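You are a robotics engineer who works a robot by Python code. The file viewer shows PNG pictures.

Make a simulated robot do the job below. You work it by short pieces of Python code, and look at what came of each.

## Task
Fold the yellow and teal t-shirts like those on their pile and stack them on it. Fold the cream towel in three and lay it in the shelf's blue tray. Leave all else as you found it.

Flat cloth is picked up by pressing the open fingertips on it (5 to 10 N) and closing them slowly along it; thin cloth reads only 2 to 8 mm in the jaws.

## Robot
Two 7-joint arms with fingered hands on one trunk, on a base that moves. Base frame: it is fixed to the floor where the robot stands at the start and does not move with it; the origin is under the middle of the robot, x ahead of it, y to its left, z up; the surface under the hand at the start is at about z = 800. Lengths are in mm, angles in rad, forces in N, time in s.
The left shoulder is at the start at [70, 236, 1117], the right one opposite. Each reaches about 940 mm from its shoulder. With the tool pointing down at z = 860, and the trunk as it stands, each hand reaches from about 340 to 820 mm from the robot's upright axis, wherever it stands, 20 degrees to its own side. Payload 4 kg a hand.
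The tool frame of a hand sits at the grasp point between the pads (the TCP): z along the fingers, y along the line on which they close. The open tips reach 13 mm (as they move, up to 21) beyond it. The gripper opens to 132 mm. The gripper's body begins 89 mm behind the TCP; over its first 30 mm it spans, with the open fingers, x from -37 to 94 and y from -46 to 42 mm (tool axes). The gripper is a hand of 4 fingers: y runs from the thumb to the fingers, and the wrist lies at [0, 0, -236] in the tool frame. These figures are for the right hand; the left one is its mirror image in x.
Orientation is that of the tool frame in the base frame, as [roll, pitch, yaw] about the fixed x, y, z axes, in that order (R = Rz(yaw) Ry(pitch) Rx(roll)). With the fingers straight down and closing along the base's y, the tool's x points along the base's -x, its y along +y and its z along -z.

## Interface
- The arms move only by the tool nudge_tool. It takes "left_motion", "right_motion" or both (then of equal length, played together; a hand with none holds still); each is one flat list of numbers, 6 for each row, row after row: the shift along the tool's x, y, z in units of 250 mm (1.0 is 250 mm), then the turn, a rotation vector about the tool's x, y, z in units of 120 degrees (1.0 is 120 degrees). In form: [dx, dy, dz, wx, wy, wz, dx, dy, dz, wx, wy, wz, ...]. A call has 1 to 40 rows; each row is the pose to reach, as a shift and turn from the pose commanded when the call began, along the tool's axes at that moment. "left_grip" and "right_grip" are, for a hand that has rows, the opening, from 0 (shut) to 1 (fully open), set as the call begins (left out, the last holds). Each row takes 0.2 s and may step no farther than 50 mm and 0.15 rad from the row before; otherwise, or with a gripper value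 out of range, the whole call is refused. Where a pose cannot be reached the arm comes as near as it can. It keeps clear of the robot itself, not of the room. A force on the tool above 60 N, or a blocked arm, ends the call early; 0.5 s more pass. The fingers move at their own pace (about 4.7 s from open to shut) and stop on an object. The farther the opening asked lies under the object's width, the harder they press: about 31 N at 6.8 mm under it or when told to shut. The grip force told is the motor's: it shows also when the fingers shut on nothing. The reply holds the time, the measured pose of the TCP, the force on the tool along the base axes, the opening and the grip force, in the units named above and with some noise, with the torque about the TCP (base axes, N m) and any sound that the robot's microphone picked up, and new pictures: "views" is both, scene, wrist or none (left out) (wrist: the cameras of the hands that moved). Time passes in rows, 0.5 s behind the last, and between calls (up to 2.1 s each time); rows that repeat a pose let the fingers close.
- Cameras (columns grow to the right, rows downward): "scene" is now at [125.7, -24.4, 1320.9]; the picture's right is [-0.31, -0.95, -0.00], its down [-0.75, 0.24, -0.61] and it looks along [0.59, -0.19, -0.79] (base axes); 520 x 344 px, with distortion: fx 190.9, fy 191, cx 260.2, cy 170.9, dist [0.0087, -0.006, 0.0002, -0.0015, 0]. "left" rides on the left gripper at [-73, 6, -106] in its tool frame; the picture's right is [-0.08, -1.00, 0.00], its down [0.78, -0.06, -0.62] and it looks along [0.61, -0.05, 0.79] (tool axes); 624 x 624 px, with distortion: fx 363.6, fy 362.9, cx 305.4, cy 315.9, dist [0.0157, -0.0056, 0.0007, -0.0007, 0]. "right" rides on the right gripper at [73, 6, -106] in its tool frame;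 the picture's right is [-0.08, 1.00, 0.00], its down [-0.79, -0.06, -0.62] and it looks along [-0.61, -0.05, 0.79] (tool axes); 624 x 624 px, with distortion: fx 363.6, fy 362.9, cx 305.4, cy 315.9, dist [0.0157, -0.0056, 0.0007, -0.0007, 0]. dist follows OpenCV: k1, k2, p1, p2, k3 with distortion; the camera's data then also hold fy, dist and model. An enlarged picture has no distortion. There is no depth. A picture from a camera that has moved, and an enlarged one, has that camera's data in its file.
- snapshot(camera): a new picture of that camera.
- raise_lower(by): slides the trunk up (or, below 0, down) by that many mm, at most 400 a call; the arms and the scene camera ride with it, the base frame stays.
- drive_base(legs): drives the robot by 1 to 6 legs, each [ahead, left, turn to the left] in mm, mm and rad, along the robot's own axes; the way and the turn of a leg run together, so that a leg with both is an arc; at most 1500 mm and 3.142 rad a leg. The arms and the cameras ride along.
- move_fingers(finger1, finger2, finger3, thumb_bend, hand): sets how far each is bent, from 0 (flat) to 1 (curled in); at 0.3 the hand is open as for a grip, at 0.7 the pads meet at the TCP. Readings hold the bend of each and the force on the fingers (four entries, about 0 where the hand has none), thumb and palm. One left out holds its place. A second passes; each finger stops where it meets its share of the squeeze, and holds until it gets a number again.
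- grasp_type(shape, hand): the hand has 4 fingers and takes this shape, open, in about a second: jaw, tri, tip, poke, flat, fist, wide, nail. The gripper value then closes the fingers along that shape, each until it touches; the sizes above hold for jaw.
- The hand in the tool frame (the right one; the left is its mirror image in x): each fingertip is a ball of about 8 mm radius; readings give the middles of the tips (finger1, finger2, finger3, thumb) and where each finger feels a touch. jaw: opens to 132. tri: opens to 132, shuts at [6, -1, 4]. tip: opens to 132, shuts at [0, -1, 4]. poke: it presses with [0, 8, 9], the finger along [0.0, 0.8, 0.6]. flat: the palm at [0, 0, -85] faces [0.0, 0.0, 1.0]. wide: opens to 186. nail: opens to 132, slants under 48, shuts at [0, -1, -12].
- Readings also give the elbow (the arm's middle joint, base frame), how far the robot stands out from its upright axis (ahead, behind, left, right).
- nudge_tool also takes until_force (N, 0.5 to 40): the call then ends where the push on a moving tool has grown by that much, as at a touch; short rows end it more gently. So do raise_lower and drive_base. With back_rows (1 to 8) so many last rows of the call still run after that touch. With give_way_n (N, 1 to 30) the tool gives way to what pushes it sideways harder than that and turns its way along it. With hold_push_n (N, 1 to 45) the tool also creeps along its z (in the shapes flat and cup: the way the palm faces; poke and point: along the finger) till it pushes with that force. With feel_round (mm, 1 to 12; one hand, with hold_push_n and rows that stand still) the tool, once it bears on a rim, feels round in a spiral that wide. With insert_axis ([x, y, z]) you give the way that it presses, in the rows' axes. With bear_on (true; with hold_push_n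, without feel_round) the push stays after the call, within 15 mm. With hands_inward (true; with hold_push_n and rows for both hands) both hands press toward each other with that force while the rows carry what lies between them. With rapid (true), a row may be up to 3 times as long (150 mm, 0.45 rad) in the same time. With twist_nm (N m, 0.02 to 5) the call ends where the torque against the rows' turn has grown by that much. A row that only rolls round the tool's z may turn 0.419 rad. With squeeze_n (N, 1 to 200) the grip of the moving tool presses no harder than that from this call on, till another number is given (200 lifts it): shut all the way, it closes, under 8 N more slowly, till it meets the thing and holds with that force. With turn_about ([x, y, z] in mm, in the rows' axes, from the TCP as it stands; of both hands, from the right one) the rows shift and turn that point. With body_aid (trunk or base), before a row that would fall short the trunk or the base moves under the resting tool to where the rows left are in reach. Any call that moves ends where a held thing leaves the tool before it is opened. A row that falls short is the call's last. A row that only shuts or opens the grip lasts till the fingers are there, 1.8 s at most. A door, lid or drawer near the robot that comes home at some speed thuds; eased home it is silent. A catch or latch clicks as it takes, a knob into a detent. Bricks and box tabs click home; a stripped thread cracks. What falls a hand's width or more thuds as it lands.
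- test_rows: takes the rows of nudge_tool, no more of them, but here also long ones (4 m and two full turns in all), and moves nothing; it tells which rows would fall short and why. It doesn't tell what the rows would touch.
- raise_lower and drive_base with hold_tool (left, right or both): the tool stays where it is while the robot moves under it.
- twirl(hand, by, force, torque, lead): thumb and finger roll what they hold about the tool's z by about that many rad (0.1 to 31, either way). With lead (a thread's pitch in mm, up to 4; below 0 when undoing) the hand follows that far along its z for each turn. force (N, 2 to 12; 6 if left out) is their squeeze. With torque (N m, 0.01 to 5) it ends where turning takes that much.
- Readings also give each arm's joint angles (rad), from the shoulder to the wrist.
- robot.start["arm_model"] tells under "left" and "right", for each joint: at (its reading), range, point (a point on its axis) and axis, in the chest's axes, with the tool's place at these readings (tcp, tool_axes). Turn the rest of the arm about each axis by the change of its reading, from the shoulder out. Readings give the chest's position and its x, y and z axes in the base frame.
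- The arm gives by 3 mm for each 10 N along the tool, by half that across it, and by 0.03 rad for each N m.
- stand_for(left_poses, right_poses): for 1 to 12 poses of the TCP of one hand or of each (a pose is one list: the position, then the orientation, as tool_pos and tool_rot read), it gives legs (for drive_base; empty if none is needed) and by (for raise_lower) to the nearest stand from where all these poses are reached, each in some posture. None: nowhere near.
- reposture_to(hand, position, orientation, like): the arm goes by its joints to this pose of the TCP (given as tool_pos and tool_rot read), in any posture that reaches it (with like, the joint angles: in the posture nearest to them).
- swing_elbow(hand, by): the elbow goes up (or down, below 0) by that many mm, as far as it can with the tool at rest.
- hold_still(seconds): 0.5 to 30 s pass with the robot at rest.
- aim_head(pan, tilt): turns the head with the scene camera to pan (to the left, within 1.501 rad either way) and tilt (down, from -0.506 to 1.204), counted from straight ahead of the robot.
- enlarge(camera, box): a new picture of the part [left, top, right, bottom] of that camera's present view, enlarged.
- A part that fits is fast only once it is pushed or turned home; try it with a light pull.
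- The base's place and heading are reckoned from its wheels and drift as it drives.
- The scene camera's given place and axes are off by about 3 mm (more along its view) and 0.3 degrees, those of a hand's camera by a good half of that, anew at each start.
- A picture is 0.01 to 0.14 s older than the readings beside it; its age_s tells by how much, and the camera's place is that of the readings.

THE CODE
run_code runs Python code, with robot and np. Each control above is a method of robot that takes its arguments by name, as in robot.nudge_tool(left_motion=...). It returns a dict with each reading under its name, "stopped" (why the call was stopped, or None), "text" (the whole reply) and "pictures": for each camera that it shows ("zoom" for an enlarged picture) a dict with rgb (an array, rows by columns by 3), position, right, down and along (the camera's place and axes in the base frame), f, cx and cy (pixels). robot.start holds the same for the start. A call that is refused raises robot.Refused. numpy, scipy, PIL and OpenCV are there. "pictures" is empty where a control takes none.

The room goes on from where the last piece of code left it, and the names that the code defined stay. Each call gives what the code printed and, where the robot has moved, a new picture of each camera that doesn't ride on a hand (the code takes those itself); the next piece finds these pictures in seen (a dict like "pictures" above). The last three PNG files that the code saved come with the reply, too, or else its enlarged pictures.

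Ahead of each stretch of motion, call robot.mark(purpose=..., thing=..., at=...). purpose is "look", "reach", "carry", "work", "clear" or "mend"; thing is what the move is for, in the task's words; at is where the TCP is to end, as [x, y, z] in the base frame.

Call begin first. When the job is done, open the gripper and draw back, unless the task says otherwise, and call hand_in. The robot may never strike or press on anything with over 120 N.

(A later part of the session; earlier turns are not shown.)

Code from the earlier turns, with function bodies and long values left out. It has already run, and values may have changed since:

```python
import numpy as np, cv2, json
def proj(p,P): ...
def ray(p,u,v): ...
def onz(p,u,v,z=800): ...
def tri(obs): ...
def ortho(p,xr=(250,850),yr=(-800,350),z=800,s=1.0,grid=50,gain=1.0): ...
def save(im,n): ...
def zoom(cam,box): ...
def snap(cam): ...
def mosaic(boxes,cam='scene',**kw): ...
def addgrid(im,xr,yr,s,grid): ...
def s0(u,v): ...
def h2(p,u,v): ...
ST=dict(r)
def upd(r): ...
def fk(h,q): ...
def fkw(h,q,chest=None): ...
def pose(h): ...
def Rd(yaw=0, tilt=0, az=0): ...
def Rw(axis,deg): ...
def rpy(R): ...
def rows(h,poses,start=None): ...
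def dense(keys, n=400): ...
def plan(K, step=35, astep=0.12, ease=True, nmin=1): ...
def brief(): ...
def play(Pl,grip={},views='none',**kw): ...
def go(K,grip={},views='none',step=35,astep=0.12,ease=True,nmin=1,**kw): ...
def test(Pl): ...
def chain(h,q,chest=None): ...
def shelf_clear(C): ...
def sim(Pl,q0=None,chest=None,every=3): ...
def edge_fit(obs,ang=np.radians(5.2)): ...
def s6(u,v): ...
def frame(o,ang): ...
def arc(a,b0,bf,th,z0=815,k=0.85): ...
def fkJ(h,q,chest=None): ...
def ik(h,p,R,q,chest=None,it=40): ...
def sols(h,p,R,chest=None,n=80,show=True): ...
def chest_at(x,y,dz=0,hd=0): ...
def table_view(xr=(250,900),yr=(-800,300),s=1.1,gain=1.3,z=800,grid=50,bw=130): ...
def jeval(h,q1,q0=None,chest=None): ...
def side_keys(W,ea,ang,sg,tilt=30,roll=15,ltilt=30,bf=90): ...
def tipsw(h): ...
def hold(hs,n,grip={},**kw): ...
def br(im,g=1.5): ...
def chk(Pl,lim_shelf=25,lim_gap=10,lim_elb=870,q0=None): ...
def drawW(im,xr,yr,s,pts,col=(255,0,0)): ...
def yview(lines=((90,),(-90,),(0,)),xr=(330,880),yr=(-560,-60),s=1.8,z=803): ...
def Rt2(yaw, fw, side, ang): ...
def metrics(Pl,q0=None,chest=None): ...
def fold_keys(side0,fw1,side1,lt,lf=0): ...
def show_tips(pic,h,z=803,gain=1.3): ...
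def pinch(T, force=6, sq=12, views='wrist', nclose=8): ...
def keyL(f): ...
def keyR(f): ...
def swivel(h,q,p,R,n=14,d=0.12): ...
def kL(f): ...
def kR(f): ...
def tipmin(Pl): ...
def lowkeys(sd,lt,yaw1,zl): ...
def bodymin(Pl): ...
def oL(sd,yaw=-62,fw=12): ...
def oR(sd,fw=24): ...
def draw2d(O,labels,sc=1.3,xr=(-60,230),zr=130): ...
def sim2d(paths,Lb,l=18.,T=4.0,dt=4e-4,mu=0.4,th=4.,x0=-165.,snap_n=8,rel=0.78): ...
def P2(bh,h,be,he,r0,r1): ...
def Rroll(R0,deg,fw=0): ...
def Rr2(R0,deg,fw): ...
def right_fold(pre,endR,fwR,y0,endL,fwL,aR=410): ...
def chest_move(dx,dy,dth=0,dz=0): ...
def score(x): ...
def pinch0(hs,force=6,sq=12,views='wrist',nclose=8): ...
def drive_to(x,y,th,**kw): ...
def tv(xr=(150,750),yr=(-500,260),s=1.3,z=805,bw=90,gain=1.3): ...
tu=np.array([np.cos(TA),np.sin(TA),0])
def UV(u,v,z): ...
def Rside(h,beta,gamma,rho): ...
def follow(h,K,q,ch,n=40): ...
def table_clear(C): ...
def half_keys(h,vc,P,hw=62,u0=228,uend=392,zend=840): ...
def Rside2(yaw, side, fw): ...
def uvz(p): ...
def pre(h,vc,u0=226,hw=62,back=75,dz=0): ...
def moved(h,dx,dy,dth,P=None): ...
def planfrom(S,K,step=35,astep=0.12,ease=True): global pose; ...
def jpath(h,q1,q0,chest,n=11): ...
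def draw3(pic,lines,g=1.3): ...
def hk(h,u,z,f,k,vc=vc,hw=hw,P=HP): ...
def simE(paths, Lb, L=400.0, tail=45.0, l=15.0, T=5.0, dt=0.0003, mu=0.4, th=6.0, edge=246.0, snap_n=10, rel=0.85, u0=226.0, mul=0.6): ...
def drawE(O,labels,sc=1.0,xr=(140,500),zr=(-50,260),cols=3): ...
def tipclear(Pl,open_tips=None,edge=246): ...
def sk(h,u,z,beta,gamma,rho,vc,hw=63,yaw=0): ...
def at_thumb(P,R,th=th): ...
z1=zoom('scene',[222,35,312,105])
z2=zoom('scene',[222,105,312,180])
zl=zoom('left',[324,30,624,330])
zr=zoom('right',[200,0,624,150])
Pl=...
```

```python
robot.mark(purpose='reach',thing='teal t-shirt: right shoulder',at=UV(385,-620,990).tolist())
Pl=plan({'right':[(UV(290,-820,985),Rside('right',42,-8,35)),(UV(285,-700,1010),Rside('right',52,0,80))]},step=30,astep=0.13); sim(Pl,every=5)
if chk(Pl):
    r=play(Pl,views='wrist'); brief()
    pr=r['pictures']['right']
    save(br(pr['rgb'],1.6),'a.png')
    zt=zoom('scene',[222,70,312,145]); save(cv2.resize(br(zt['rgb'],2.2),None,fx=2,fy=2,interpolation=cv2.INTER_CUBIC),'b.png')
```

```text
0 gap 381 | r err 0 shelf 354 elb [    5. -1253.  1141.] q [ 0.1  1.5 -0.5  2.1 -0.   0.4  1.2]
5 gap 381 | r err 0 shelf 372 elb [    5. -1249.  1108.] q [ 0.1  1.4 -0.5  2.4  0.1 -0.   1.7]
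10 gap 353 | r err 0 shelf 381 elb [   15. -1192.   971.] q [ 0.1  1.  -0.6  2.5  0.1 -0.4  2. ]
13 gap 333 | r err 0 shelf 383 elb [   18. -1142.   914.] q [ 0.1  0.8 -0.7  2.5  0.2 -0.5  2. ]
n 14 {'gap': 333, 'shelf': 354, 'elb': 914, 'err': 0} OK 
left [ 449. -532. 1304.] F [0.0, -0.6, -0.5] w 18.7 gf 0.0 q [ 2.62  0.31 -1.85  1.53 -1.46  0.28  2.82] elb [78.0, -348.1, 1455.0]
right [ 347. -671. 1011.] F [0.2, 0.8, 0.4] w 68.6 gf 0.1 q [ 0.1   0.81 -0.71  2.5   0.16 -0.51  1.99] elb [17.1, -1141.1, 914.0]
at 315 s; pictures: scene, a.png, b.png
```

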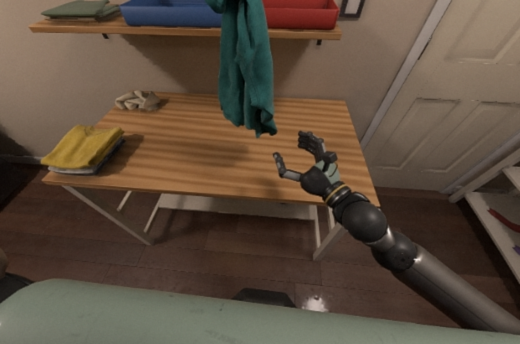

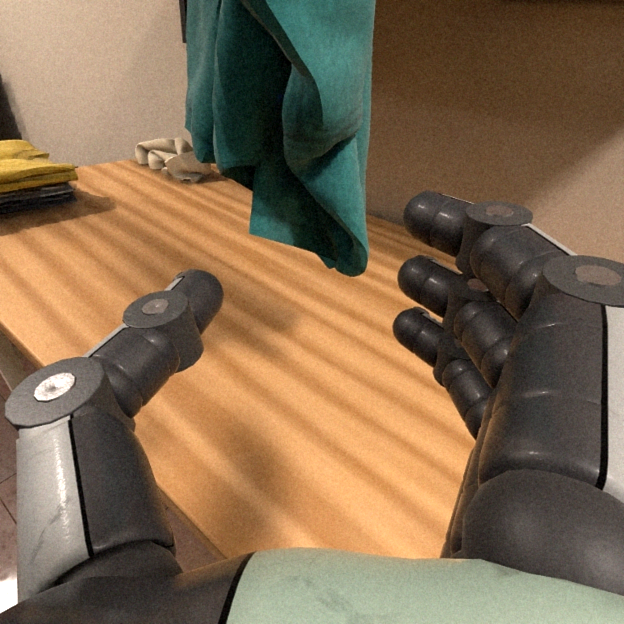

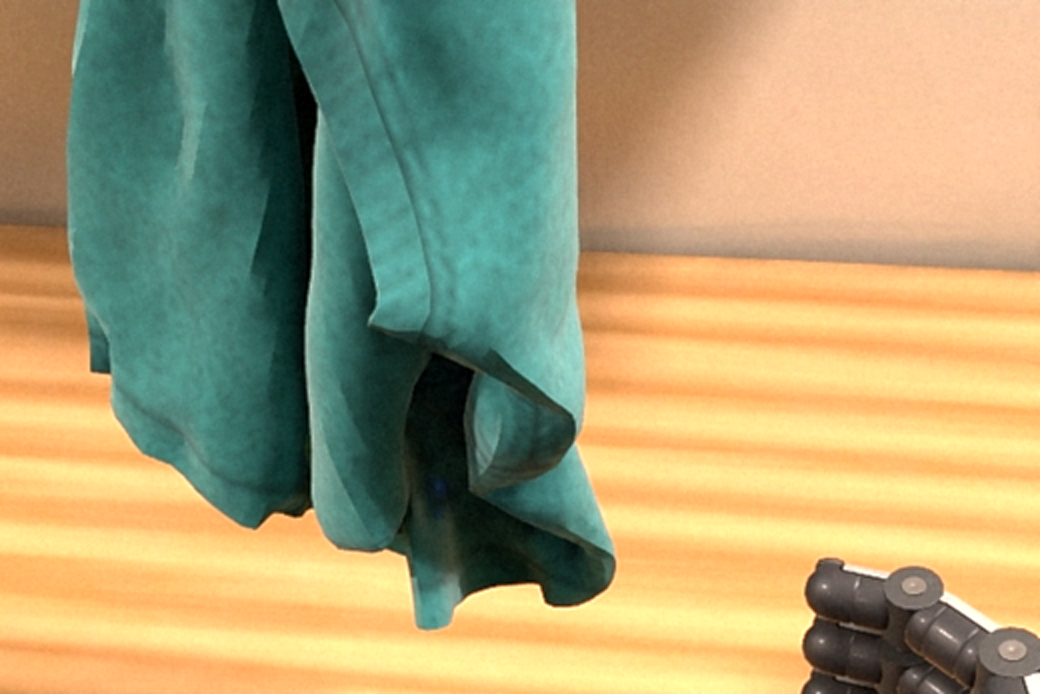

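```python
zr=zoom('right',[150,0,450,300]); save(cv2.resize(br(zr['rgb'],2.8),None,fx=1.6,fy=1.6,interpolation=cv2.INTER_CUBIC),'a.png')
pl=snap('left'); zl=zoom('left',[400,0,624,300]); save(br(zl['rgb'],1.8),'b.png')
```

```text
at 315 s; pictures: a.png, b.png
```

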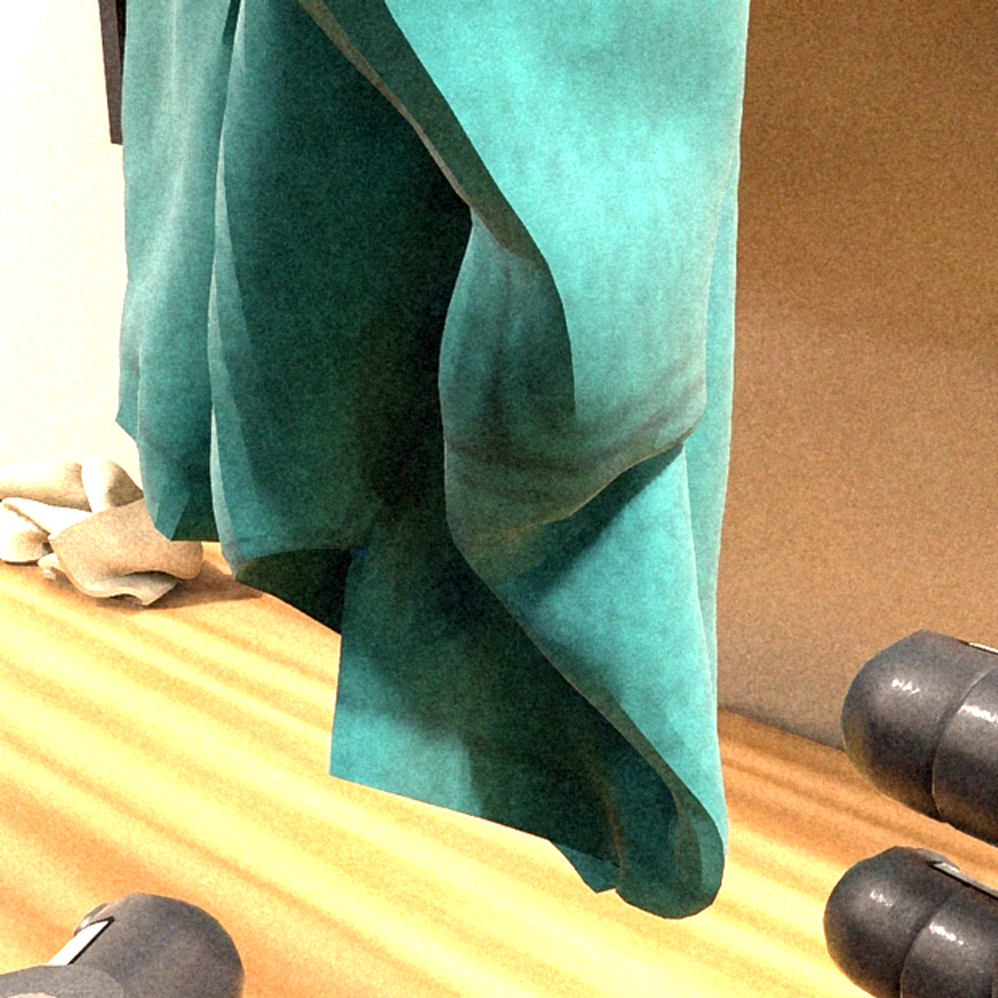

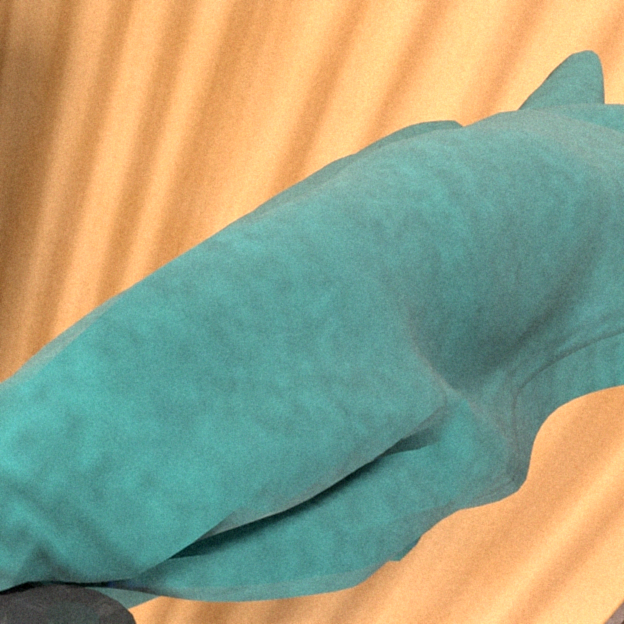

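```python
for nm,a,b in [('sleeve tip',(695,915),(590,600)),('cuff corner',(330,775),(425,628)),('bulge low-left',(480,570),(475,492)),('edge bend',(548,270),(572,418)),('seam top',(578,440),(560,462)),('seam left',(445,440),(468,440)),('edge up',(440,110),(495,355))]:
    t=tri([(zr,a[0]/1.6,a[1]/1.6),(zt,b[0]/2,b[1]/2)]); print(nm,uvz(t[0]),np.round(t[1],1))
print(uvz(zr['position']),uvz(zt['position']))
```

```text
sleeve tip [ 409.  -661.   949.2] [0.9 0.9]
cuff corner [ 350.7 -608.5  982.5] [1.9 1.9]
bulge low-left [ 374.7 -622.  1019.2] [1.5 1.5]
edge bend [ 346.9 -651.4 1068.8] [1.2 1.2]
seam top [ 359.  -649.3 1046.2] [0.4 0.4]
seam left [ 367.9 -619.5 1041.8] [3.1 3.1]
edge up [ 351.3 -628.7 1084.1] [1.8 1.8]
[ 197.4 -760.6 1084.4] [ -75.  -659.2 1369.6]
at 315 s; pictures: none, as the robot has not moved
```

```python
for nm,a,b in [('centre panel',(240,575),(335,548)),('left panel',(170,538),(255,526))]:
    t=tri([(zr,a[0]/1.6,a[1]/1.6),(zt,b[0]/2,b[1]/2)]); print(nm,uvz(t[0]),np.round(t[1],1))
upd(robot.move_fingers(finger1=0.45,finger2=0.45,finger3=0.45,hand='right'))
Rg=Rside('right',76,-4,88); Pg=UV(376,-649,1043)
Pl=plan({'right':[(Pg-Rg[:,2]*55,Rg),(Pg,Rg)]},step=15,astep=0.1); sim(Pl,every=5)
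if chk(Pl):
    r=play(Pl,views='wrist'); brief(); print([uvz(t) for t in tipsw('right')])
    pr=r['pictures']['right']
    save(br(pr['rgb'],1.8),'a.png')
    zt=zoom('scene',[222,70,312,145]); save(cv2.resize(br(zt['rgb'],2.2),None,fx=1.5,fy=1.5,interpolation=cv2.INTER_CUBIC),'b.png')
```

```text
centre panel [ 354.5 -580.4 1010.9] [1. 1.]
left panel [ 360.7 -553.8 1011.1] [2.2 2.2]
0 gap 325 | r err 1 shelf 379 elb [   19. -1127.   902.] q [ 0.1  0.8 -0.7  2.5  0.2 -0.6  1.9]
5 gap 255 | r err 0 shelf 346 elb [   7. -871.  824.] q [ 0.1 -0.  -0.9  2.4  1.  -0.8  0.9]
10 gap 251 | r err 0 shelf 299 elb [  46. -877.  833.] q [ 0.2 -0.  -0.9  2.2  0.9 -0.8  1.1]
n 11 {'gap': 251, 'shelf': 299, 'elb': 823, 'err': 6} NOT OK
at 316 s; pictures: scene
```

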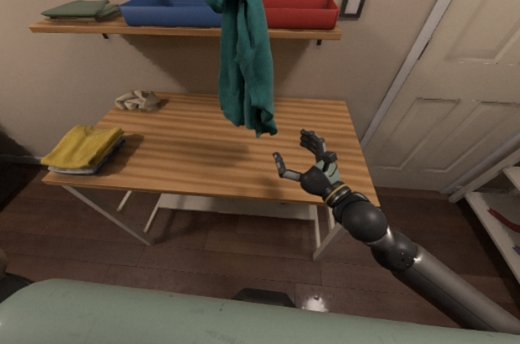

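```python
for be,ga in [(66,-4),(62,-4),(66,-15),(70,-15)]:
    Rg=Rside('right',be,ga,88); Pg=UV(377,-648,1043)
    Pl=plan({'right':[(Pg-Rg[:,2]*45,Rside('right',be-5,ga*0.7,86)),(Pg,Rg)]},step=15,astep=0.1); print(be,ga); sim(Pl,every=4)
```

```text
66 -4
0 gap 325 | r err 0 shelf 377 elb [   23. -1134.   909.] q [ 0.1  0.8 -0.7  2.5  0.1 -0.5  2. ]
4 gap 274 | r err 0 shelf 335 elb [   64. -1053.   870.] q [ 0.3  0.5 -0.7  2.4  0.2 -0.8  1.9]
8 gap 255 | r err 0 shelf 296 elb [  83. -978.  852.] q [ 0.3  0.3 -0.8  2.3  0.4 -0.9  1.7]
9 gap 254 | r err 0 shelf 293 elb [  84. -974.  851.] q [ 0.3  0.3 -0.8  2.3  0.4 -0.9  1.7]
62 -4
0 gap 325 | r err 0 shelf 376 elb [   24. -1136.   911.] q [ 0.1  0.8 -0.7  2.5  0.1 -0.5  2. ]
4 gap 276 | r err 0 shelf 331 elb [   77. -1083.   893.] q [ 0.3  0.6 -0.7  2.4  0.1 -0.8  2.1]
8 gap 256 | r err 0 shelf 293 elb [  101. -1018.   872.] q [ 0.4  0.4 -0.8  2.3  0.2 -0.9  2. ]
9 gap 256 | r err 0 shelf 291 elb [  102. -1014.   871.] q [ 0.4  0.4 -0.8  2.3  0.2 -0.9  1.9]
66 -15
0 gap 325 | r err 0 shelf 377 elb [   24. -1135.   911.] q [ 0.1  0.8 -0.7  2.5  0.1 -0.6  2. ]
4 gap 266 | r err 0 shelf 336 elb [   97. -1080.   901.] q [ 0.4  0.6 -0.7  2.5 -0.  -1.   2.2]
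8 gap 236 | r err 0 shelf 292 elb [  152. -1020.   906.] q [ 0.6  0.4 -0.8  2.3 -0.1 -1.2  2.4]
10 gap 238 | r err 0 shelf 286 elb [  160. -1017.   911.] q [ 0.6  0.4 -0.8  2.3 -0.1 -1.2  2.3]
70 -15
0 gap 325 | r err 0 shelf 378 elb [   24. -1134.   910.] q [ 0.1  0.8 -0.7  2.5  0.1 -0.6  2. ]
4 gap 265 | r err 0 shelf 340 elb [   84. -1050.   877.] q [ 0.3  0.5 -0.8  2.5  0.2 -1.   1.9]
8 gap 234 | r err 0 shelf 295 elb [ 153. -970.  890.] q [ 0.6  0.3 -1.   2.3  0.8 -1.2  1.5]
10 gap 236 | r err 0 shelf 288 elb [ 161. -966.  896.] q [ 0.6  0.3 -1.   2.3  0.9 -1.3  1.5]
at 316 s; pictures: none, as the robot has not moved
```

```python
be,ga=64,-11
Rg=Rside('right',be,ga,88); Pg=UV(378,-647,1043)
Pl=plan({'right':[(Pg-Rg[:,2]*45+UV(0,-4,0),Rside('right',be-5,ga*0.7,86)),(Pg,Rg)]},step=14,astep=0.1); q=sim(Pl,every=20)
P2=planfrom({'right':Pl['right'][-1],'left':pose('left')},{'right':[(UV(400,-730,1130),Rside('right',68,-22,55)),(UV(430,-770,1280),Rside('right',78,-38,5))],'left':[(UV(410,-540,1300),Rside('left',88,-44,0)),(UV(430,-480,1280),Rside('left',78,-38,5))]}); sim(P2,q)
if chk(Pl):
    r=play(Pl,views='wrist'); brief(); print([uvz(t) for t in tipsw('right')])
    pr=r['pictures']['right']
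    save(br(pr['rgb'],1.8),'a.png')
    zt=zoom('scene',[222,70,312,145]); save(cv2.resize(br(zt['rgb'],2.2),None,fx=1.5,fy=1.5,interpolation=cv2.INTER_CUBIC),'b.png')
```

```text
0 gap 325 | r err 0 shelf 377 elb [   24. -1136.   912.] q [ 0.1  0.8 -0.7  2.5  0.1 -0.5  2. ]
10 gap 244 | r err 0 shelf 287 elb [  139. -1018.   896.] q [ 0.5  0.4 -0.8  2.3  0.1 -1.1  2.1]
0 gap 239 | r err 0 shelf 282 elb [  139. -1019.   896.] q [ 0.5  0.4 -0.7  2.3 -0.1 -1.1  2.2] | l err 0 shelf 263 elb [  79. -346. 1454.] q [ 2.6  0.3 -1.9  1.5 -1.4  0.3  2.8]
3 gap 219 | r err 13 shelf 256 elb [ 216. -999.  962.] q [ 0.8  0.4 -0.4  2.3 -1.4 -1.1  3. ] | l err 0 shelf 258 elb [  73. -313. 1445.] q [ 2.6  0.4 -1.9  1.6 -1.4  0.2  2.8]
6 gap 202 | r err 39 shelf 238 elb [  251. -1079.  1142.] q [ 1.4  0.7 -0.8  2.2 -1.4 -0.7  3. ] | l err 0 shelf 251 elb [  66. -278. 1430.] q [ 2.6  0.5 -1.9  1.7 -1.3  0.2  2.7]
9 gap 207 | r err 1 shelf 227 elb [  229. -1082.  1276.] q [ 1.9  0.7 -1.2  2.  -1.4 -0.4  3. ] | l err 0 shelf 241 elb [  57. -243. 1410.] q [ 2.6  0.6 -1.9  1.8 -1.3  0.1  2.7]
12 gap 227 | r err 0 shelf 228 elb [  200. -1055.  1355.] q [ 2.2  0.6 -1.4  1.7 -1.4 -0.1  2.7] | l err 0 shelf 230 elb [  48. -211. 1387.] q [ 2.6  0.8 -1.9  1.8 -1.2  0.1  2.6]
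13 gap 229 | r err 0 shelf 229 elb [  197. -1051.  1362.] q [ 2.2  0.6 -1.4  1.7 -1.4 -0.1  2.6] | l err 0 shelf 229 elb [  47. -209. 1385.] q [ 2.5  0.8 -1.9  1.8 -1.2  0.1  2.6]
n 11 {'gap': 244, 'shelf': 287, 'elb': 896, 'err': 0} OK 
left [ 450. -532. 1304.] F [0.0, -0.5, -0.4] w 18.7 gf 0.1 q [ 2.62  0.31 -1.85  1.53 -1.46  0.28  2.82] elb [77.9, -347.9, 1456.2]
right [ 435. -610. 1043.] F [0.0, 1.0, 0.4] w 76.0 gf 0.1 q [ 0.52  0.42 -0.83  2.3   0.15 -1.11  2.09] elb [137.0, -1015.0, 893.1]
[array([ 407.6, -686.2, 1066.7]), array([ 403.7, -689.2, 1043.4]), array([ 401.5, -691.5, 1020.9]), array([ 363. , -610.3, 1040.5])]
at 319 s; pictures: scene, a.png, b.png
```

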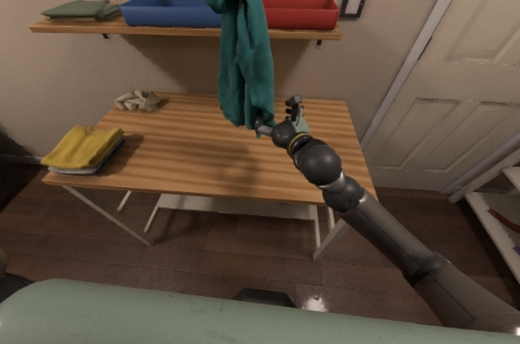

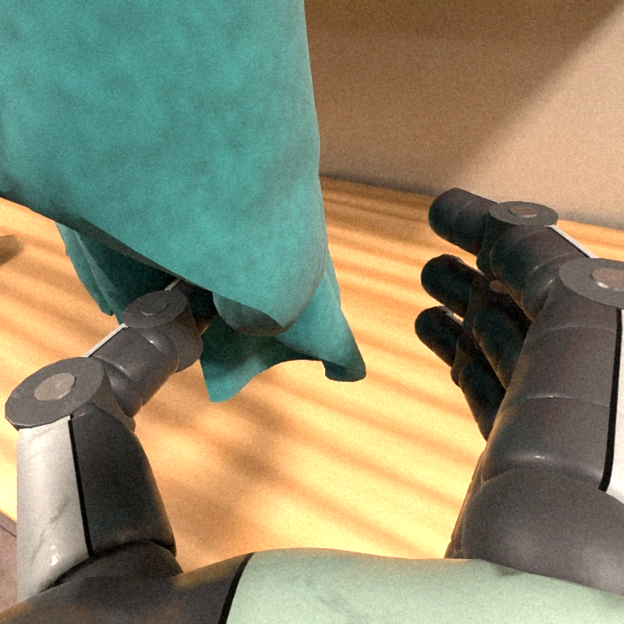

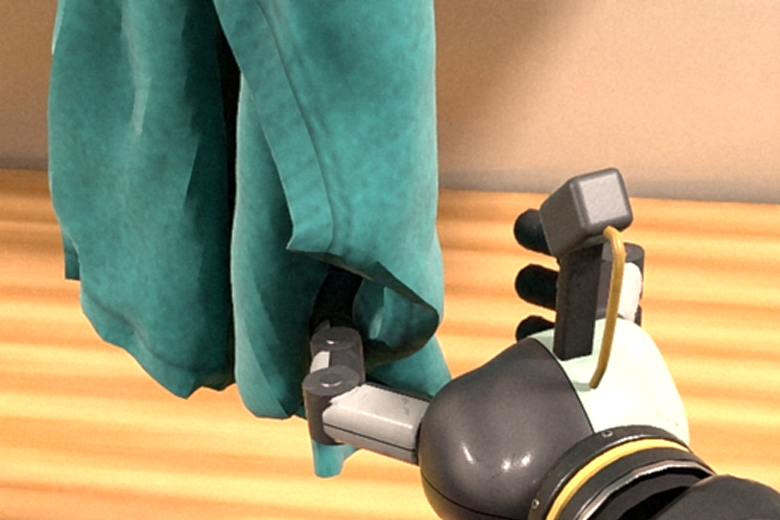

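```python
upd(robot.move_fingers(finger1=0.63,finger2=0.78,finger3=0.63,thumb_bend=0.76,hand='right'))
r=upd(robot.hold_still(seconds=2.0)); print(ST['right_fingertips'],ST['right_bend'],ST['right_finger forces'])
pr=snap('right'); save(br(pr['rgb'],1.8),'a.png')
q=None
for keys in ([(UV(410,-735,1120),Rside('right',55,-10,50)),(UV(430,-775,1280),Rside('right',65,-25,5))],
             [(UV(420,-735,1120),Rside('right',60,-8,45)),(UV(440,-775,1280),Rside('right',72,-28,0))]):
    P2=plan({'right':keys,'left':[(UV(420,-540,1300),Rside('left',85,-40,0)),(UV(440,-480,1280),Rside('left',72,-28,0))]}); sim(P2)
```

```text
[[22.8, 20.2, 5.5], [0.1, 14.1, 1.9], [-22.8, 20.0, 5.6], [0.4, -4.1, -0.4]] [0.63, 0.68, 0.63, 0.72] [0.0, 0.0, 0.0, 0.1, 0.0, 0.1]
0 gap 243 | r err 0 shelf 283 elb [  133. -1022.   893.] q [ 0.5  0.4 -0.7  2.3 -0.  -1.1  2.2] | l err 0 shelf 262 elb [  80. -344. 1453.] q [ 2.6  0.3 -1.9  1.5 -1.4  0.3  2.8]
3 gap 244 | r err 0 shelf 256 elb [  150. -1073.   935.] q [ 0.6  0.6 -0.5  2.3 -0.6 -0.9  2.4] | l err 0 shelf 255 elb [  75. -311. 1443.] q [ 2.6  0.4 -1.8  1.6 -1.4  0.2  2.8]
6 gap 246 | r err 0 shelf 233 elb [  174. -1109.   993.] q [ 0.8  0.7 -0.5  2.2 -0.9 -0.6  2.4] | l err 0 shelf 246 elb [  68. -274. 1428.] q [ 2.6  0.5 -1.9  1.7 -1.3  0.1  2.7]
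9 gap 240 | r err 0 shelf 223 elb [  223. -1105.  1082.] q [ 1.2  0.7 -0.5  2.1 -1.2 -0.6  2.4] | l err 0 shelf 237 elb [  56. -228. 1400.] q [ 2.6  0.7 -1.9  1.8 -1.2  0.   2.6]
12 gap 255 | r err 0 shelf 222 elb [  240. -1095.  1198.] q [ 1.6  0.7 -0.8  2.  -1.4 -0.4  2.4] | l err 0 shelf 225 elb [  40. -183. 1362.] q [ 2.5  0.9 -1.9  1.9 -1.  -0.1  2.4]
14 gap 264 | r err 0 shelf 228 elb [  234. -1094.  1237.] q [ 1.8  0.7 -0.9  1.9 -1.4 -0.4  2.3] | l err 0 shelf 221 elb [  34. -172. 1350.] q [ 2.5  0.9 -1.9  1.9 -1.  -0.1  2.4]
0 gap 243 | r err 0 shelf 282 elb [  135. -1022.   895.] q [ 0.5  0.4 -0.8  2.3  0.  -1.1  2.1] | l err 0 shelf 262 elb [  80. -345. 1454.] q [ 2.6  0.3 -1.9  1.5 -1.4  0.3  2.8]
3 gap 243 | r err 0 shelf 255 elb [  149. -1067.   930.] q [ 0.6  0.6 -0.6  2.3 -0.4 -0.9  2.3] | l err 0 shelf 255 elb [  75. -315. 1445.] q [ 2.6  0.4 -1.8  1.6 -1.4  0.2  2.8]
6 gap 243 | r err 0 shelf 232 elb [  168. -1102.   978.] q [ 0.7  0.7 -0.5  2.3 -0.7 -0.8  2.2] | l err 0 shelf 248 elb [  69. -282. 1431.] q [ 2.6  0.5 -1.9  1.7 -1.3  0.1  2.7]
9 gap 235 | r err 0 shelf 218 elb [  222. -1099.  1067.] q [ 1.1  0.7 -0.6  2.2 -1.2 -0.7  2.4] | l err 0 shelf 239 elb [  59. -240. 1408.] q [ 2.6  0.6 -1.9  1.8 -1.2  0.   2.6]
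12 gap 239 | r err 0 shelf 212 elb [  244. -1090.  1195.] q [ 1.6  0.7 -0.8  2.  -1.4 -0.5  2.5] | l err 0 shelf 228 elb [  45. -197. 1375.] q [ 2.5  0.8 -1.9  1.9 -1.1 -0.   2.5]
15 gap 254 | r err 0 shelf 221 elb [  225. -1082.  1286.] q [ 2.   0.7 -1.1  1.9 -1.4 -0.3  2.4] | l err 0 shelf 221 elb [  34. -172. 1350.] q [ 2.5  0.9 -1.9  1.9 -1.  -0.1  2.4]
at 324 s; pictures: scene, a.png
```

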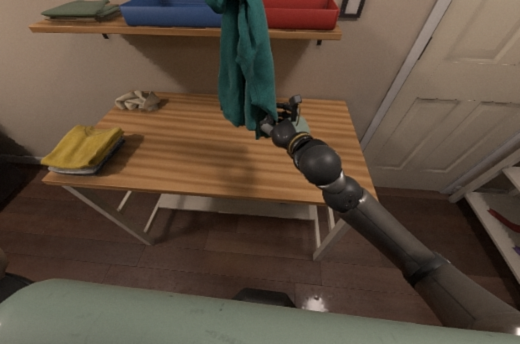

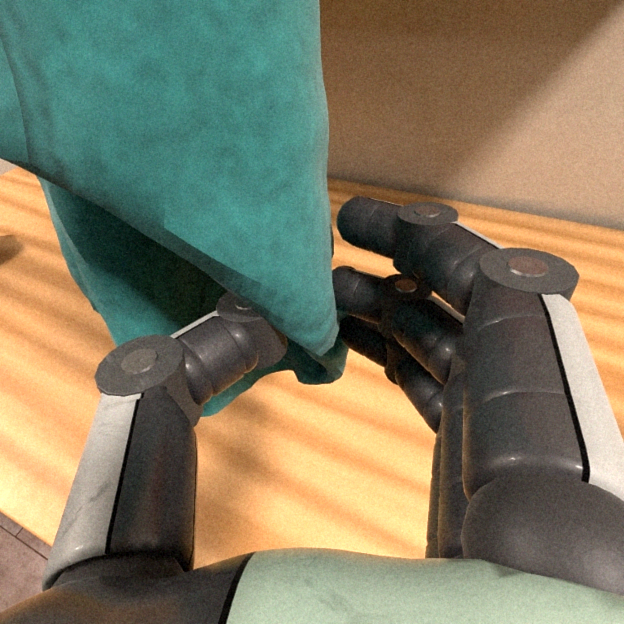

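```python
robot.mark(purpose='work',thing='teal t-shirt: hold it open by both shoulders',at=UV(440,-795,1280).tolist())
P2=plan({'right':[(UV(415,-735,1115),Rside('right',60,-8,48)),(UV(432,-782,1200),Rside('right',66,-18,20)),(UV(440,-796,1280),Rside('right',72,-28,0))],
         'left':[(UV(415,-545,1300),Rside('left',87,-42,0)),(UV(432,-526,1290),Rside('left',79,-35,0)),(UV(440,-520,1280),Rside('left',72,-28,0))]},step=25,astep=0.11)
print([round(float(np.linalg.norm(a[0]-b[0]))) for a,b in zip(P2['left'],P2['right'])])
if chk(P2):
    r=play(P2); r=hold(['left','right'],3,views='wrist'); brief(); print(ST['left_fingertips'],ST['right_fingertips'])
    pl,pr=r['pictures']['left'],r['pictures']['right']
    save(np.hstack([br(pl['rgb'],1.4),br(pr['rgb'],1.4)]),'a.png')
    zt=zoom('scene',[160,0,400,170]); save(cv2.resize(br(zt['rgb'],1.9),None,fx=2,fy=2,interpolation=cv2.INTER_CUBIC),'b.png')
```

```text
[272, 269, 267, 265, 265, 265, 265, 265, 267, 268, 270, 271, 272, 273, 275, 276, 276]
n 17 {'gap': 234, 'shelf': 214, 'elb': 894, 'err': 0} OK 
left [ 485. -478. 1281.] F [-0.1, -0.8, -0.1] w 18.7 gf 0.1 q [ 2.55  0.81 -1.92  1.95 -0.97 -0.08  2.51] elb [42.9, -198.1, 1377.0]
right [ 510. -753. 1280.] F [0.2, 0.9, 0.0] w 18.7 gf 0.0 q [ 1.92  0.72 -1.06  1.87 -1.47 -0.34  2.37] elb [221.1, -1095.9, 1275.2]
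[[-23.4, 20.1, 5.5], [-0.4, 16.2, 3.3], [22.8, 19.9, 5.1], [-0.3, -3.9, 1.0]] [[22.8, 20.2, 5.5], [-0.2, 12.9, 0.8], [-22.8, 20.0, 5.6], [0.4, -4.1, -0.4]]
at 329 s; pictures: scene, a.png, b.png
```

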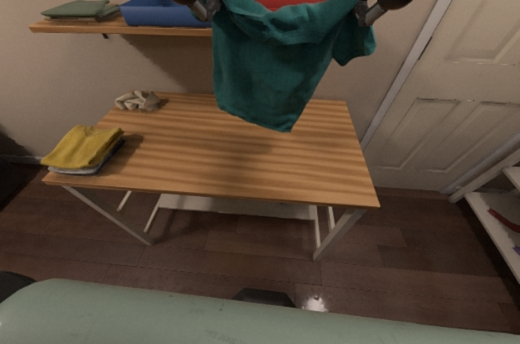

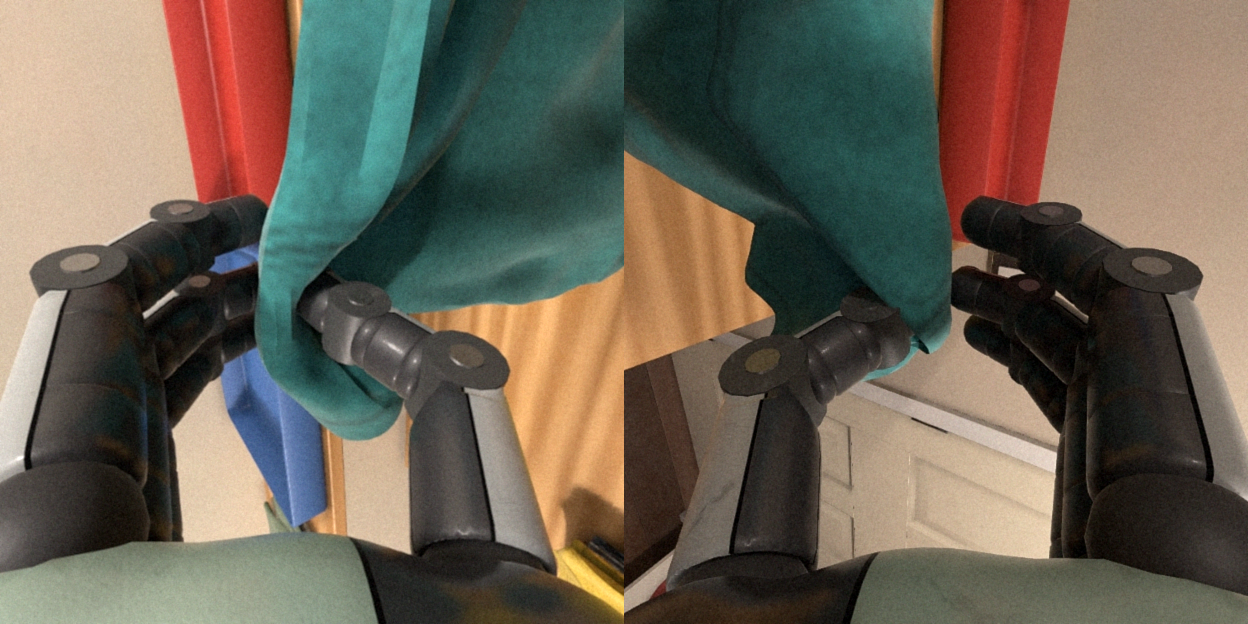

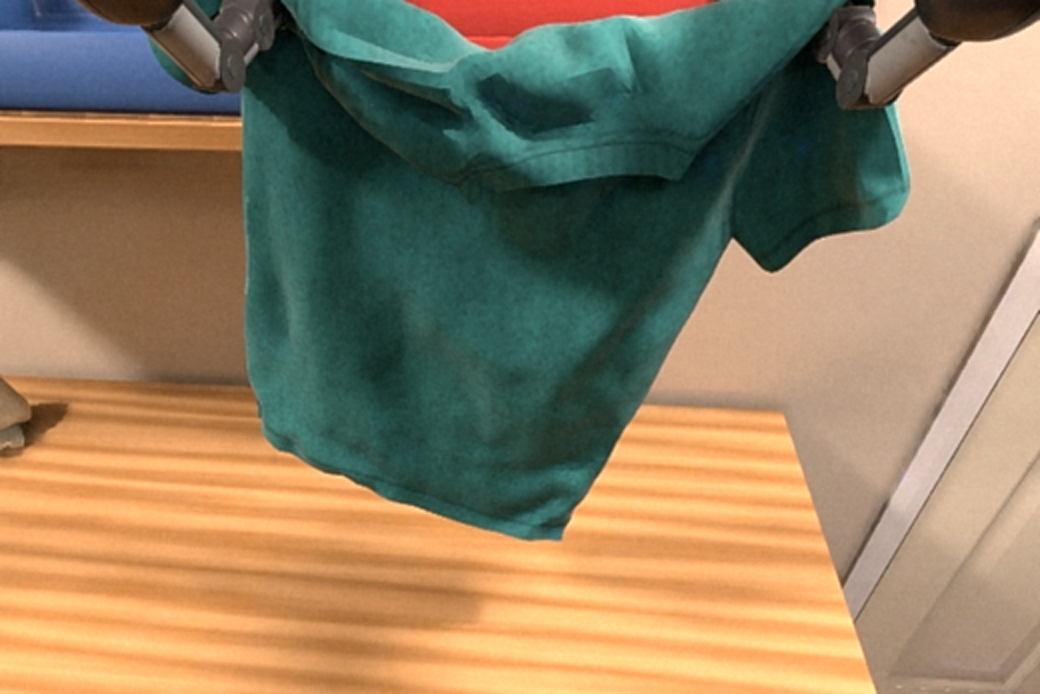

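```python
def onu(pic,a,b,u):
    d=ray(pic,a,b); o=pic['position']; return o+d*(u-o@tu)/(d@tu)
for nm,a in [('hemL',(268,442)),('hemR',(562,540)),('armpitR',(733,238)),('cuffR low',(772,272)),('cuffR top',(908,200)),('colL',(480,192)),('colR',(685,178)),('sideL top',(243,95)),('dip',(490,50))]:
    print(nm,[uvz(onu(zt,a[0]/2,a[1]/2,u)) for u in (420,450,480)])
print('armpit tri',uvz(tri([(zt,733/2,238/2),(pr,755-624,225)])[0]), tri([(zt,733/2,238/2),(pr,755-624,225)])[1])
print('cuff low tri',uvz(tri([(zt,772/2,272/2),(pr,745-624,280)])[0]))
for a in [(622,270),(560,292),(500,305)]: print('left edge ray',[uvz(onu(pl,*a,u)) for u in (420,440,460)])
```

```text
hemL [array([ 420. , -485.6, 1033.1]), array([ 450. , -475.1, 1012.7]), array([ 480. , -464.6,  992.2])]
hemR [array([ 420. , -713.1,  957.2]), array([ 450. , -716.4,  932.1]), array([ 480. , -719.8,  907. ])]
armpitR [array([ 420. , -781.7, 1184.2]), array([ 450. , -789.2, 1172.9]), array([ 480. , -796.7, 1161.5])]
cuffR low [array([ 420. , -809.3, 1166.7]), array([ 450. , -818.5, 1154.4]), array([ 480. , -827.6, 1142. ])]
cuffR top [array([ 420. , -868.4, 1206.3]), array([ 450. , -881.2, 1196.3]), array([ 480. , -893.9, 1186.4])]
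colL [array([ 420. , -636.4, 1202.8]), array([ 450. , -635.1, 1192.7]), array([ 480. , -633.7, 1182.5])]
colR [array([ 420. , -747.6, 1213.1]), array([ 450. , -753. , 1203.5]), array([ 480. , -758.4, 1194. ])]
sideL top [array([ 420. , -508.8, 1244.4]), array([ 450. , -499.8, 1236.7]), array([ 480. , -490.7, 1229.1])]
dip [array([ 420. , -638.7, 1265.7]), array([ 450. , -637.5, 1259.3]), array([ 480. , -636.3, 1253. ])]
armpit tri [ 455.5 -789.  1170.9] [1.5555143465347232, 1.555514346534665]
cuff low tri [ 461.6 -822.  1149.6]
left edge ray [array([ 420. , -497. , 1097.4]), array([ 440. , -482.7, 1044.6]), array([ 460. , -468.4,  991.8])]
left edge ray [array([ 420., -497., 1154.]), array([ 440. , -482.7, 1113.7]), array([ 460. , -468.4, 1073.4])]
left edge ray [array([ 420. , -501. , 1198.4]), array([ 440. , -487.6, 1167.9]), array([ 460. , -474.2, 1137.4])]
at 329 s; pictures: none, as the robot has not moved
```

```python
P2=plan({'left':[(UV(432,-530,1200),Rside('left',66,-20,15)),(UV(420,-575,1120),Rside('left',60,-14,40)),(UV(400,-645,1060),Rside('left',60,-12,70))],
         'right':[(UV(435,-785,1288),Rside('right',78,-33,0)),(UV(428,-768,1298),Rside('right',84,-39,0)),(UV(420,-745,1305),Rside('right',90,-45,0))]},step=28,astep=0.12)
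print([round(float(np.linalg.norm(a[0]-b[0]))) for a,b in zip(P2['left'],P2['right'])]); sim(P2,every=2); chk(P2)
```

```text
[274, 272, 270, 270, 267, 265, 263, 262, 262, 262, 264, 265, 265]
0 gap 234 | l err 0 shelf 219 elb [  46. -189. 1366.] q [ 2.5  0.8 -1.9  2.  -0.9 -0.1  2.5] | r err 0 shelf 223 elb [  217. -1094.  1288.] q [ 2.   0.7 -1.1  1.9 -1.4 -0.3  2.4]
2 gap 232 | l err 0 shelf 214 elb [  46. -159. 1321.] q [ 2.4  1.  -2.   2.1 -0.7 -0.3  2.6] | r err 0 shelf 228 elb [  205. -1076.  1331.] q [ 2.1  0.7 -1.3  1.8 -1.4 -0.2  2.5]
4 gap 234 | l err 0 shelf 219 elb [  52. -145. 1285.] q [ 2.2  1.  -2.   2.2 -0.5 -0.5  2.6] | r err 0 shelf 233 elb [  193. -1055.  1366.] q [ 2.3  0.6 -1.5  1.7 -1.4 -0.1  2.6]
6 gap 234 | l err 0 shelf 225 elb [  70. -143. 1256.] q [ 2.1  1.  -2.   2.3 -0.3 -0.6  2.7] | r err 0 shelf 238 elb [  180. -1030.  1395.] q [ 2.4  0.5 -1.6  1.7 -1.4 -0.   2.6]
8 gap 233 | l err 0 shelf 236 elb [  95. -154. 1239.] q [ 2.   1.  -2.   2.3 -0.2 -0.7  2.8] | r err 0 shelf 242 elb [  170. -1007.  1415.] q [ 2.4  0.4 -1.7  1.6 -1.4  0.   2.7]
10 gap 234 | l err 0 shelf 250 elb [ 125. -172. 1221.] q [ 1.9  0.9 -2.   2.3 -0.1 -0.8  2.9] | r err 0 shelf 245 elb [ 161. -982. 1432.] q [ 2.5  0.4 -1.7  1.5 -1.4  0.1  2.7]
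12 gap 235 | l err 0 shelf 257 elb [ 136. -176. 1189.] q [ 1.7  0.9 -1.9  2.3 -0.  -0.9  2.9] | r err 0 shelf 247 elb [ 157. -971. 1438.] q [ 2.5  0.3 -1.8  1.5 -1.4  0.2  2.7]
n 13 {'gap': 232, 'shelf': 214, 'elb': 1189, 'err': 0} OK
at 329 s; pictures: scene
```

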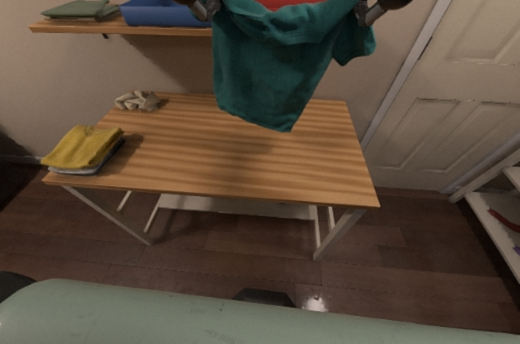

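```python
robot.mark(purpose='mend',thing='teal t-shirt: grip the left shoulder anew at its seam',at=UV(400,-645,1060).tolist())
r=play(P2)
if not r['stopped']:
    upd(robot.move_fingers(finger1=0.45,finger2=0.45,finger3=0.45,thumb_bend=0.5,hand='left'))
    p,R=pose('left')
    Pl=plan({'left':[(p-R[:,2]*30,R),(UV(315,-600,1045),Rside('left',54,-4,70))]},step=14,astep=0.1); sim(Pl,every=10)
    if chk(Pl):
        r=play(Pl); r=hold(['left'],3,views='wrist'); brief()
        pl=r['pictures']['left']; save(br(pl['rgb'],1.8),'a.png')
        zt=zoom('scene',[240,20,400,160]); save(cv2.resize(br(zt['rgb'],2.0),None,fx=2,fy=2,interpolation=cv2.INTER_CUBIC),'b.png')
```

```text
0 gap 234 | l err 0 shelf 260 elb [ 133. -174. 1198.] q [ 1.7  0.9 -1.9  2.3 -0.  -0.9  2.9]
9 gap 301 | l err 8 shelf 338 elb [  90. -142. 1187.] q [ 1.8  1.  -2.4  2.5  0.8 -0.7  2.3]
n 10 {'gap': 234, 'shelf': 260, 'elb': 1144, 'err': 8} OK 
left [ 368. -570. 1045.] F [0.1, -0.6, 0.4] w 79.6 gf 0.1 q [ 1.79  1.   -2.44  2.52  0.84 -0.66  2.26] elb [89.1, -143.1, 1187.1]
right [ 486. -702. 1305.] F [0.0, 0.8, -0.6] w 18.7 gf 0.0 q [ 2.53  0.32 -1.77  1.51 -1.44  0.18  2.75] elb [152.0, -972.0, 1442.0]
at 338 s; pictures: scene, a.png, b.png
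```

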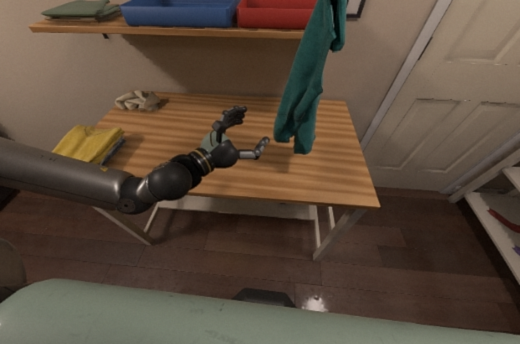

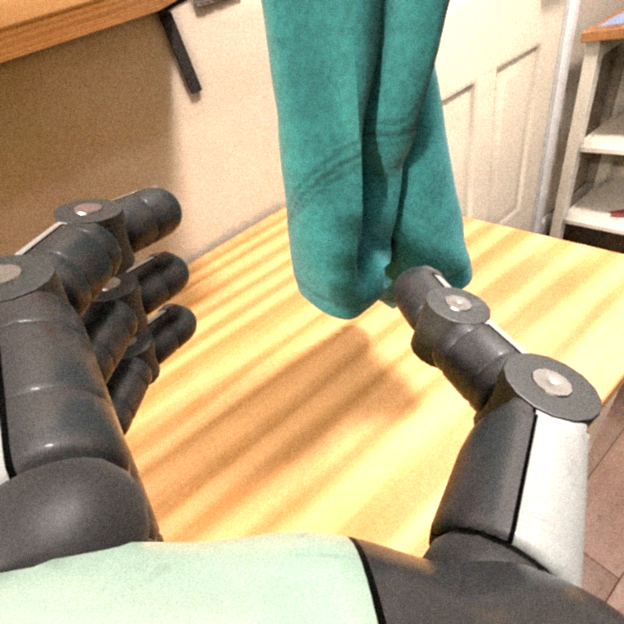

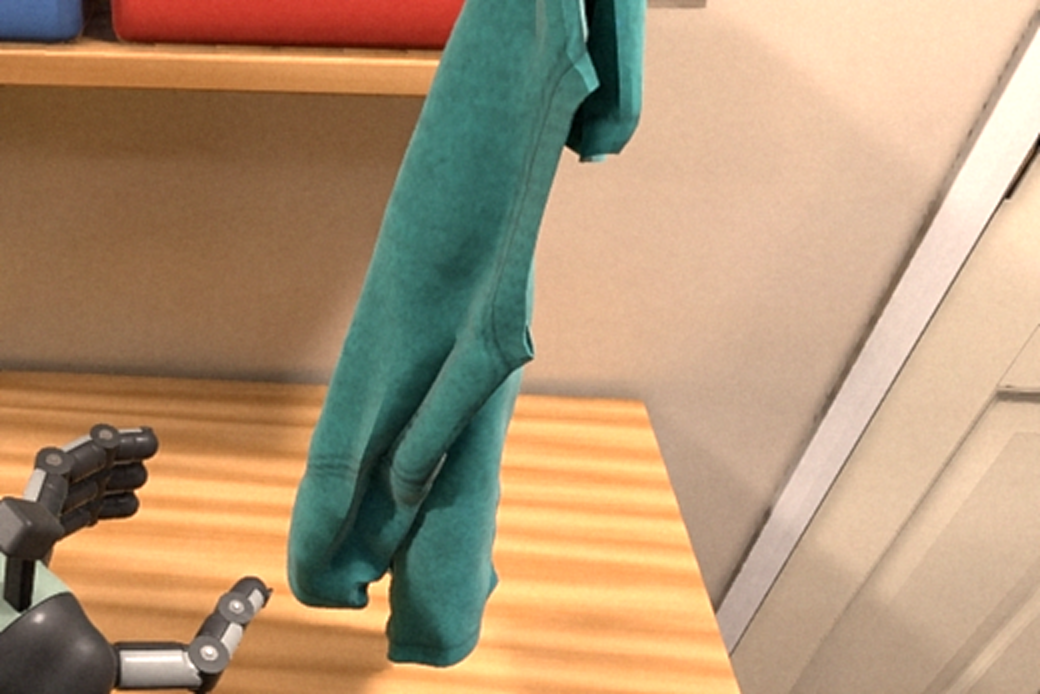

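```python
zl=zoom('left',[230,0,530,300]); zt=zoom('scene',[262,85,342,150])
save(cv2.resize(br(zl['rgb'],1.8),None,fx=1.5,fy=1.5,interpolation=cv2.INTER_CUBIC),'a.png'); save(cv2.resize(br(zt['rgb'],2.3),None,fx=2,fy=2,interpolation=cv2.INTER_CUBIC),'b.png')
```

```text
at 338 s; pictures: a.png, b.png
```

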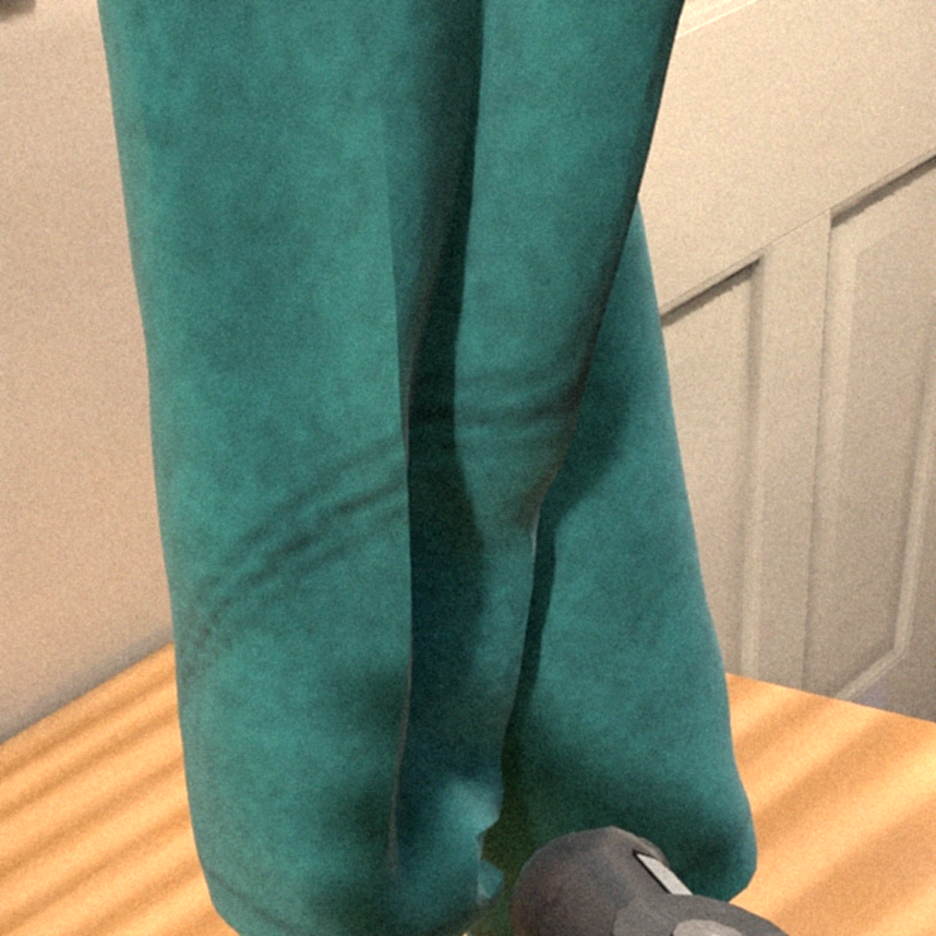

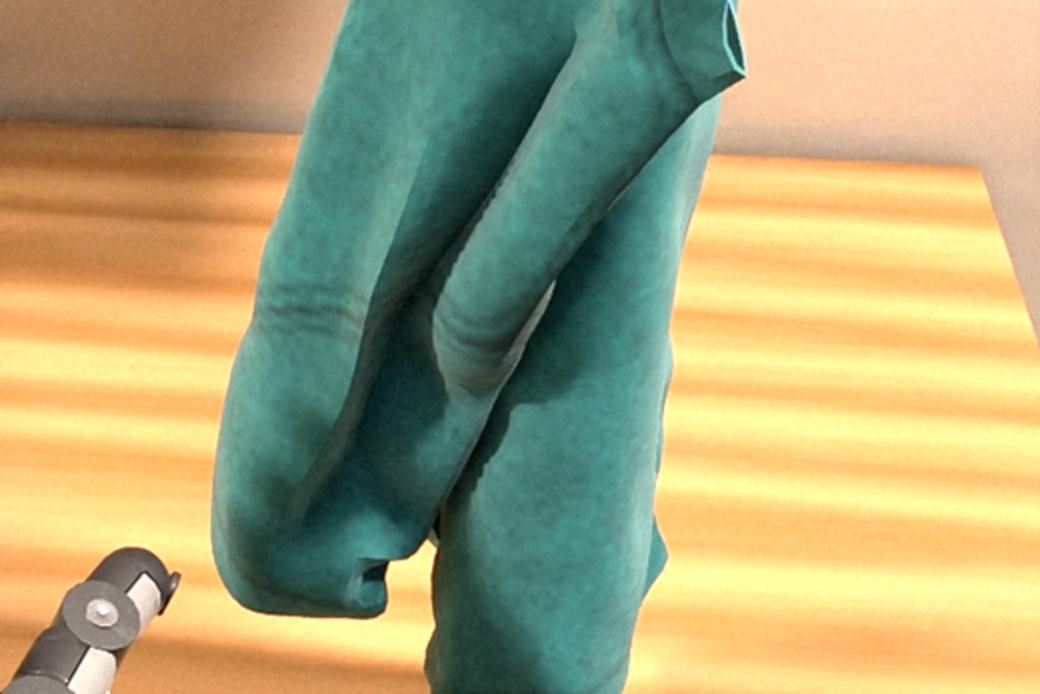

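```python
for nm,a,b in [('edge seam',(575,410),(512,345)),('ridge L seam',(458,412),(440,318)),('groove',(410,412),(395,297)),('main R',(405,460),(365,310)),('main mid',(290,530),(300,305)),('cuff notch',(480,835),(358,560)),('pinch dent',(535,520),(492,395)),('body hem',(750,880),(655,560))]:
    t=tri([(zl,a[0]/1.5,a[1]/1.5),(zt,b[0]/2,b[1]/2)]); print(nm,uvz(t[0]),np.round(t[1],1))
print(uvz(zl['position']), [uvz(t) for t in tipsw('left')])
```

```text
edge seam [ 376.8 -729.6 1047.2] [1. 1.]
ridge L seam [ 384.5 -710.2 1052. ] [1.7 1.7]
groove [ 383.7 -698.  1057.3] [1. 1.]
main R [ 380.3 -691.  1053.3] [0.6 0.6]
main mid [ 394.  -674.4 1045.5] [0.5 0.5]
cuff notch [ 384.5 -698.7  965.1] [0.4 0.4]
pinch dent [ 387.2 -728.4 1024.7] [0. 0.]
body hem [ 375.  -773.5  943.1] [31. 31.]
[ 221.2 -556.6 1123.8] [array([ 345.1, -575.7, 1083. ]), array([ 347.8, -567.2, 1061.8]), array([ 350.7, -560.6, 1039.5]), array([ 294.2, -635.7, 1030.2])]
at 338 s; pictures: none, as the robot has not moved
```

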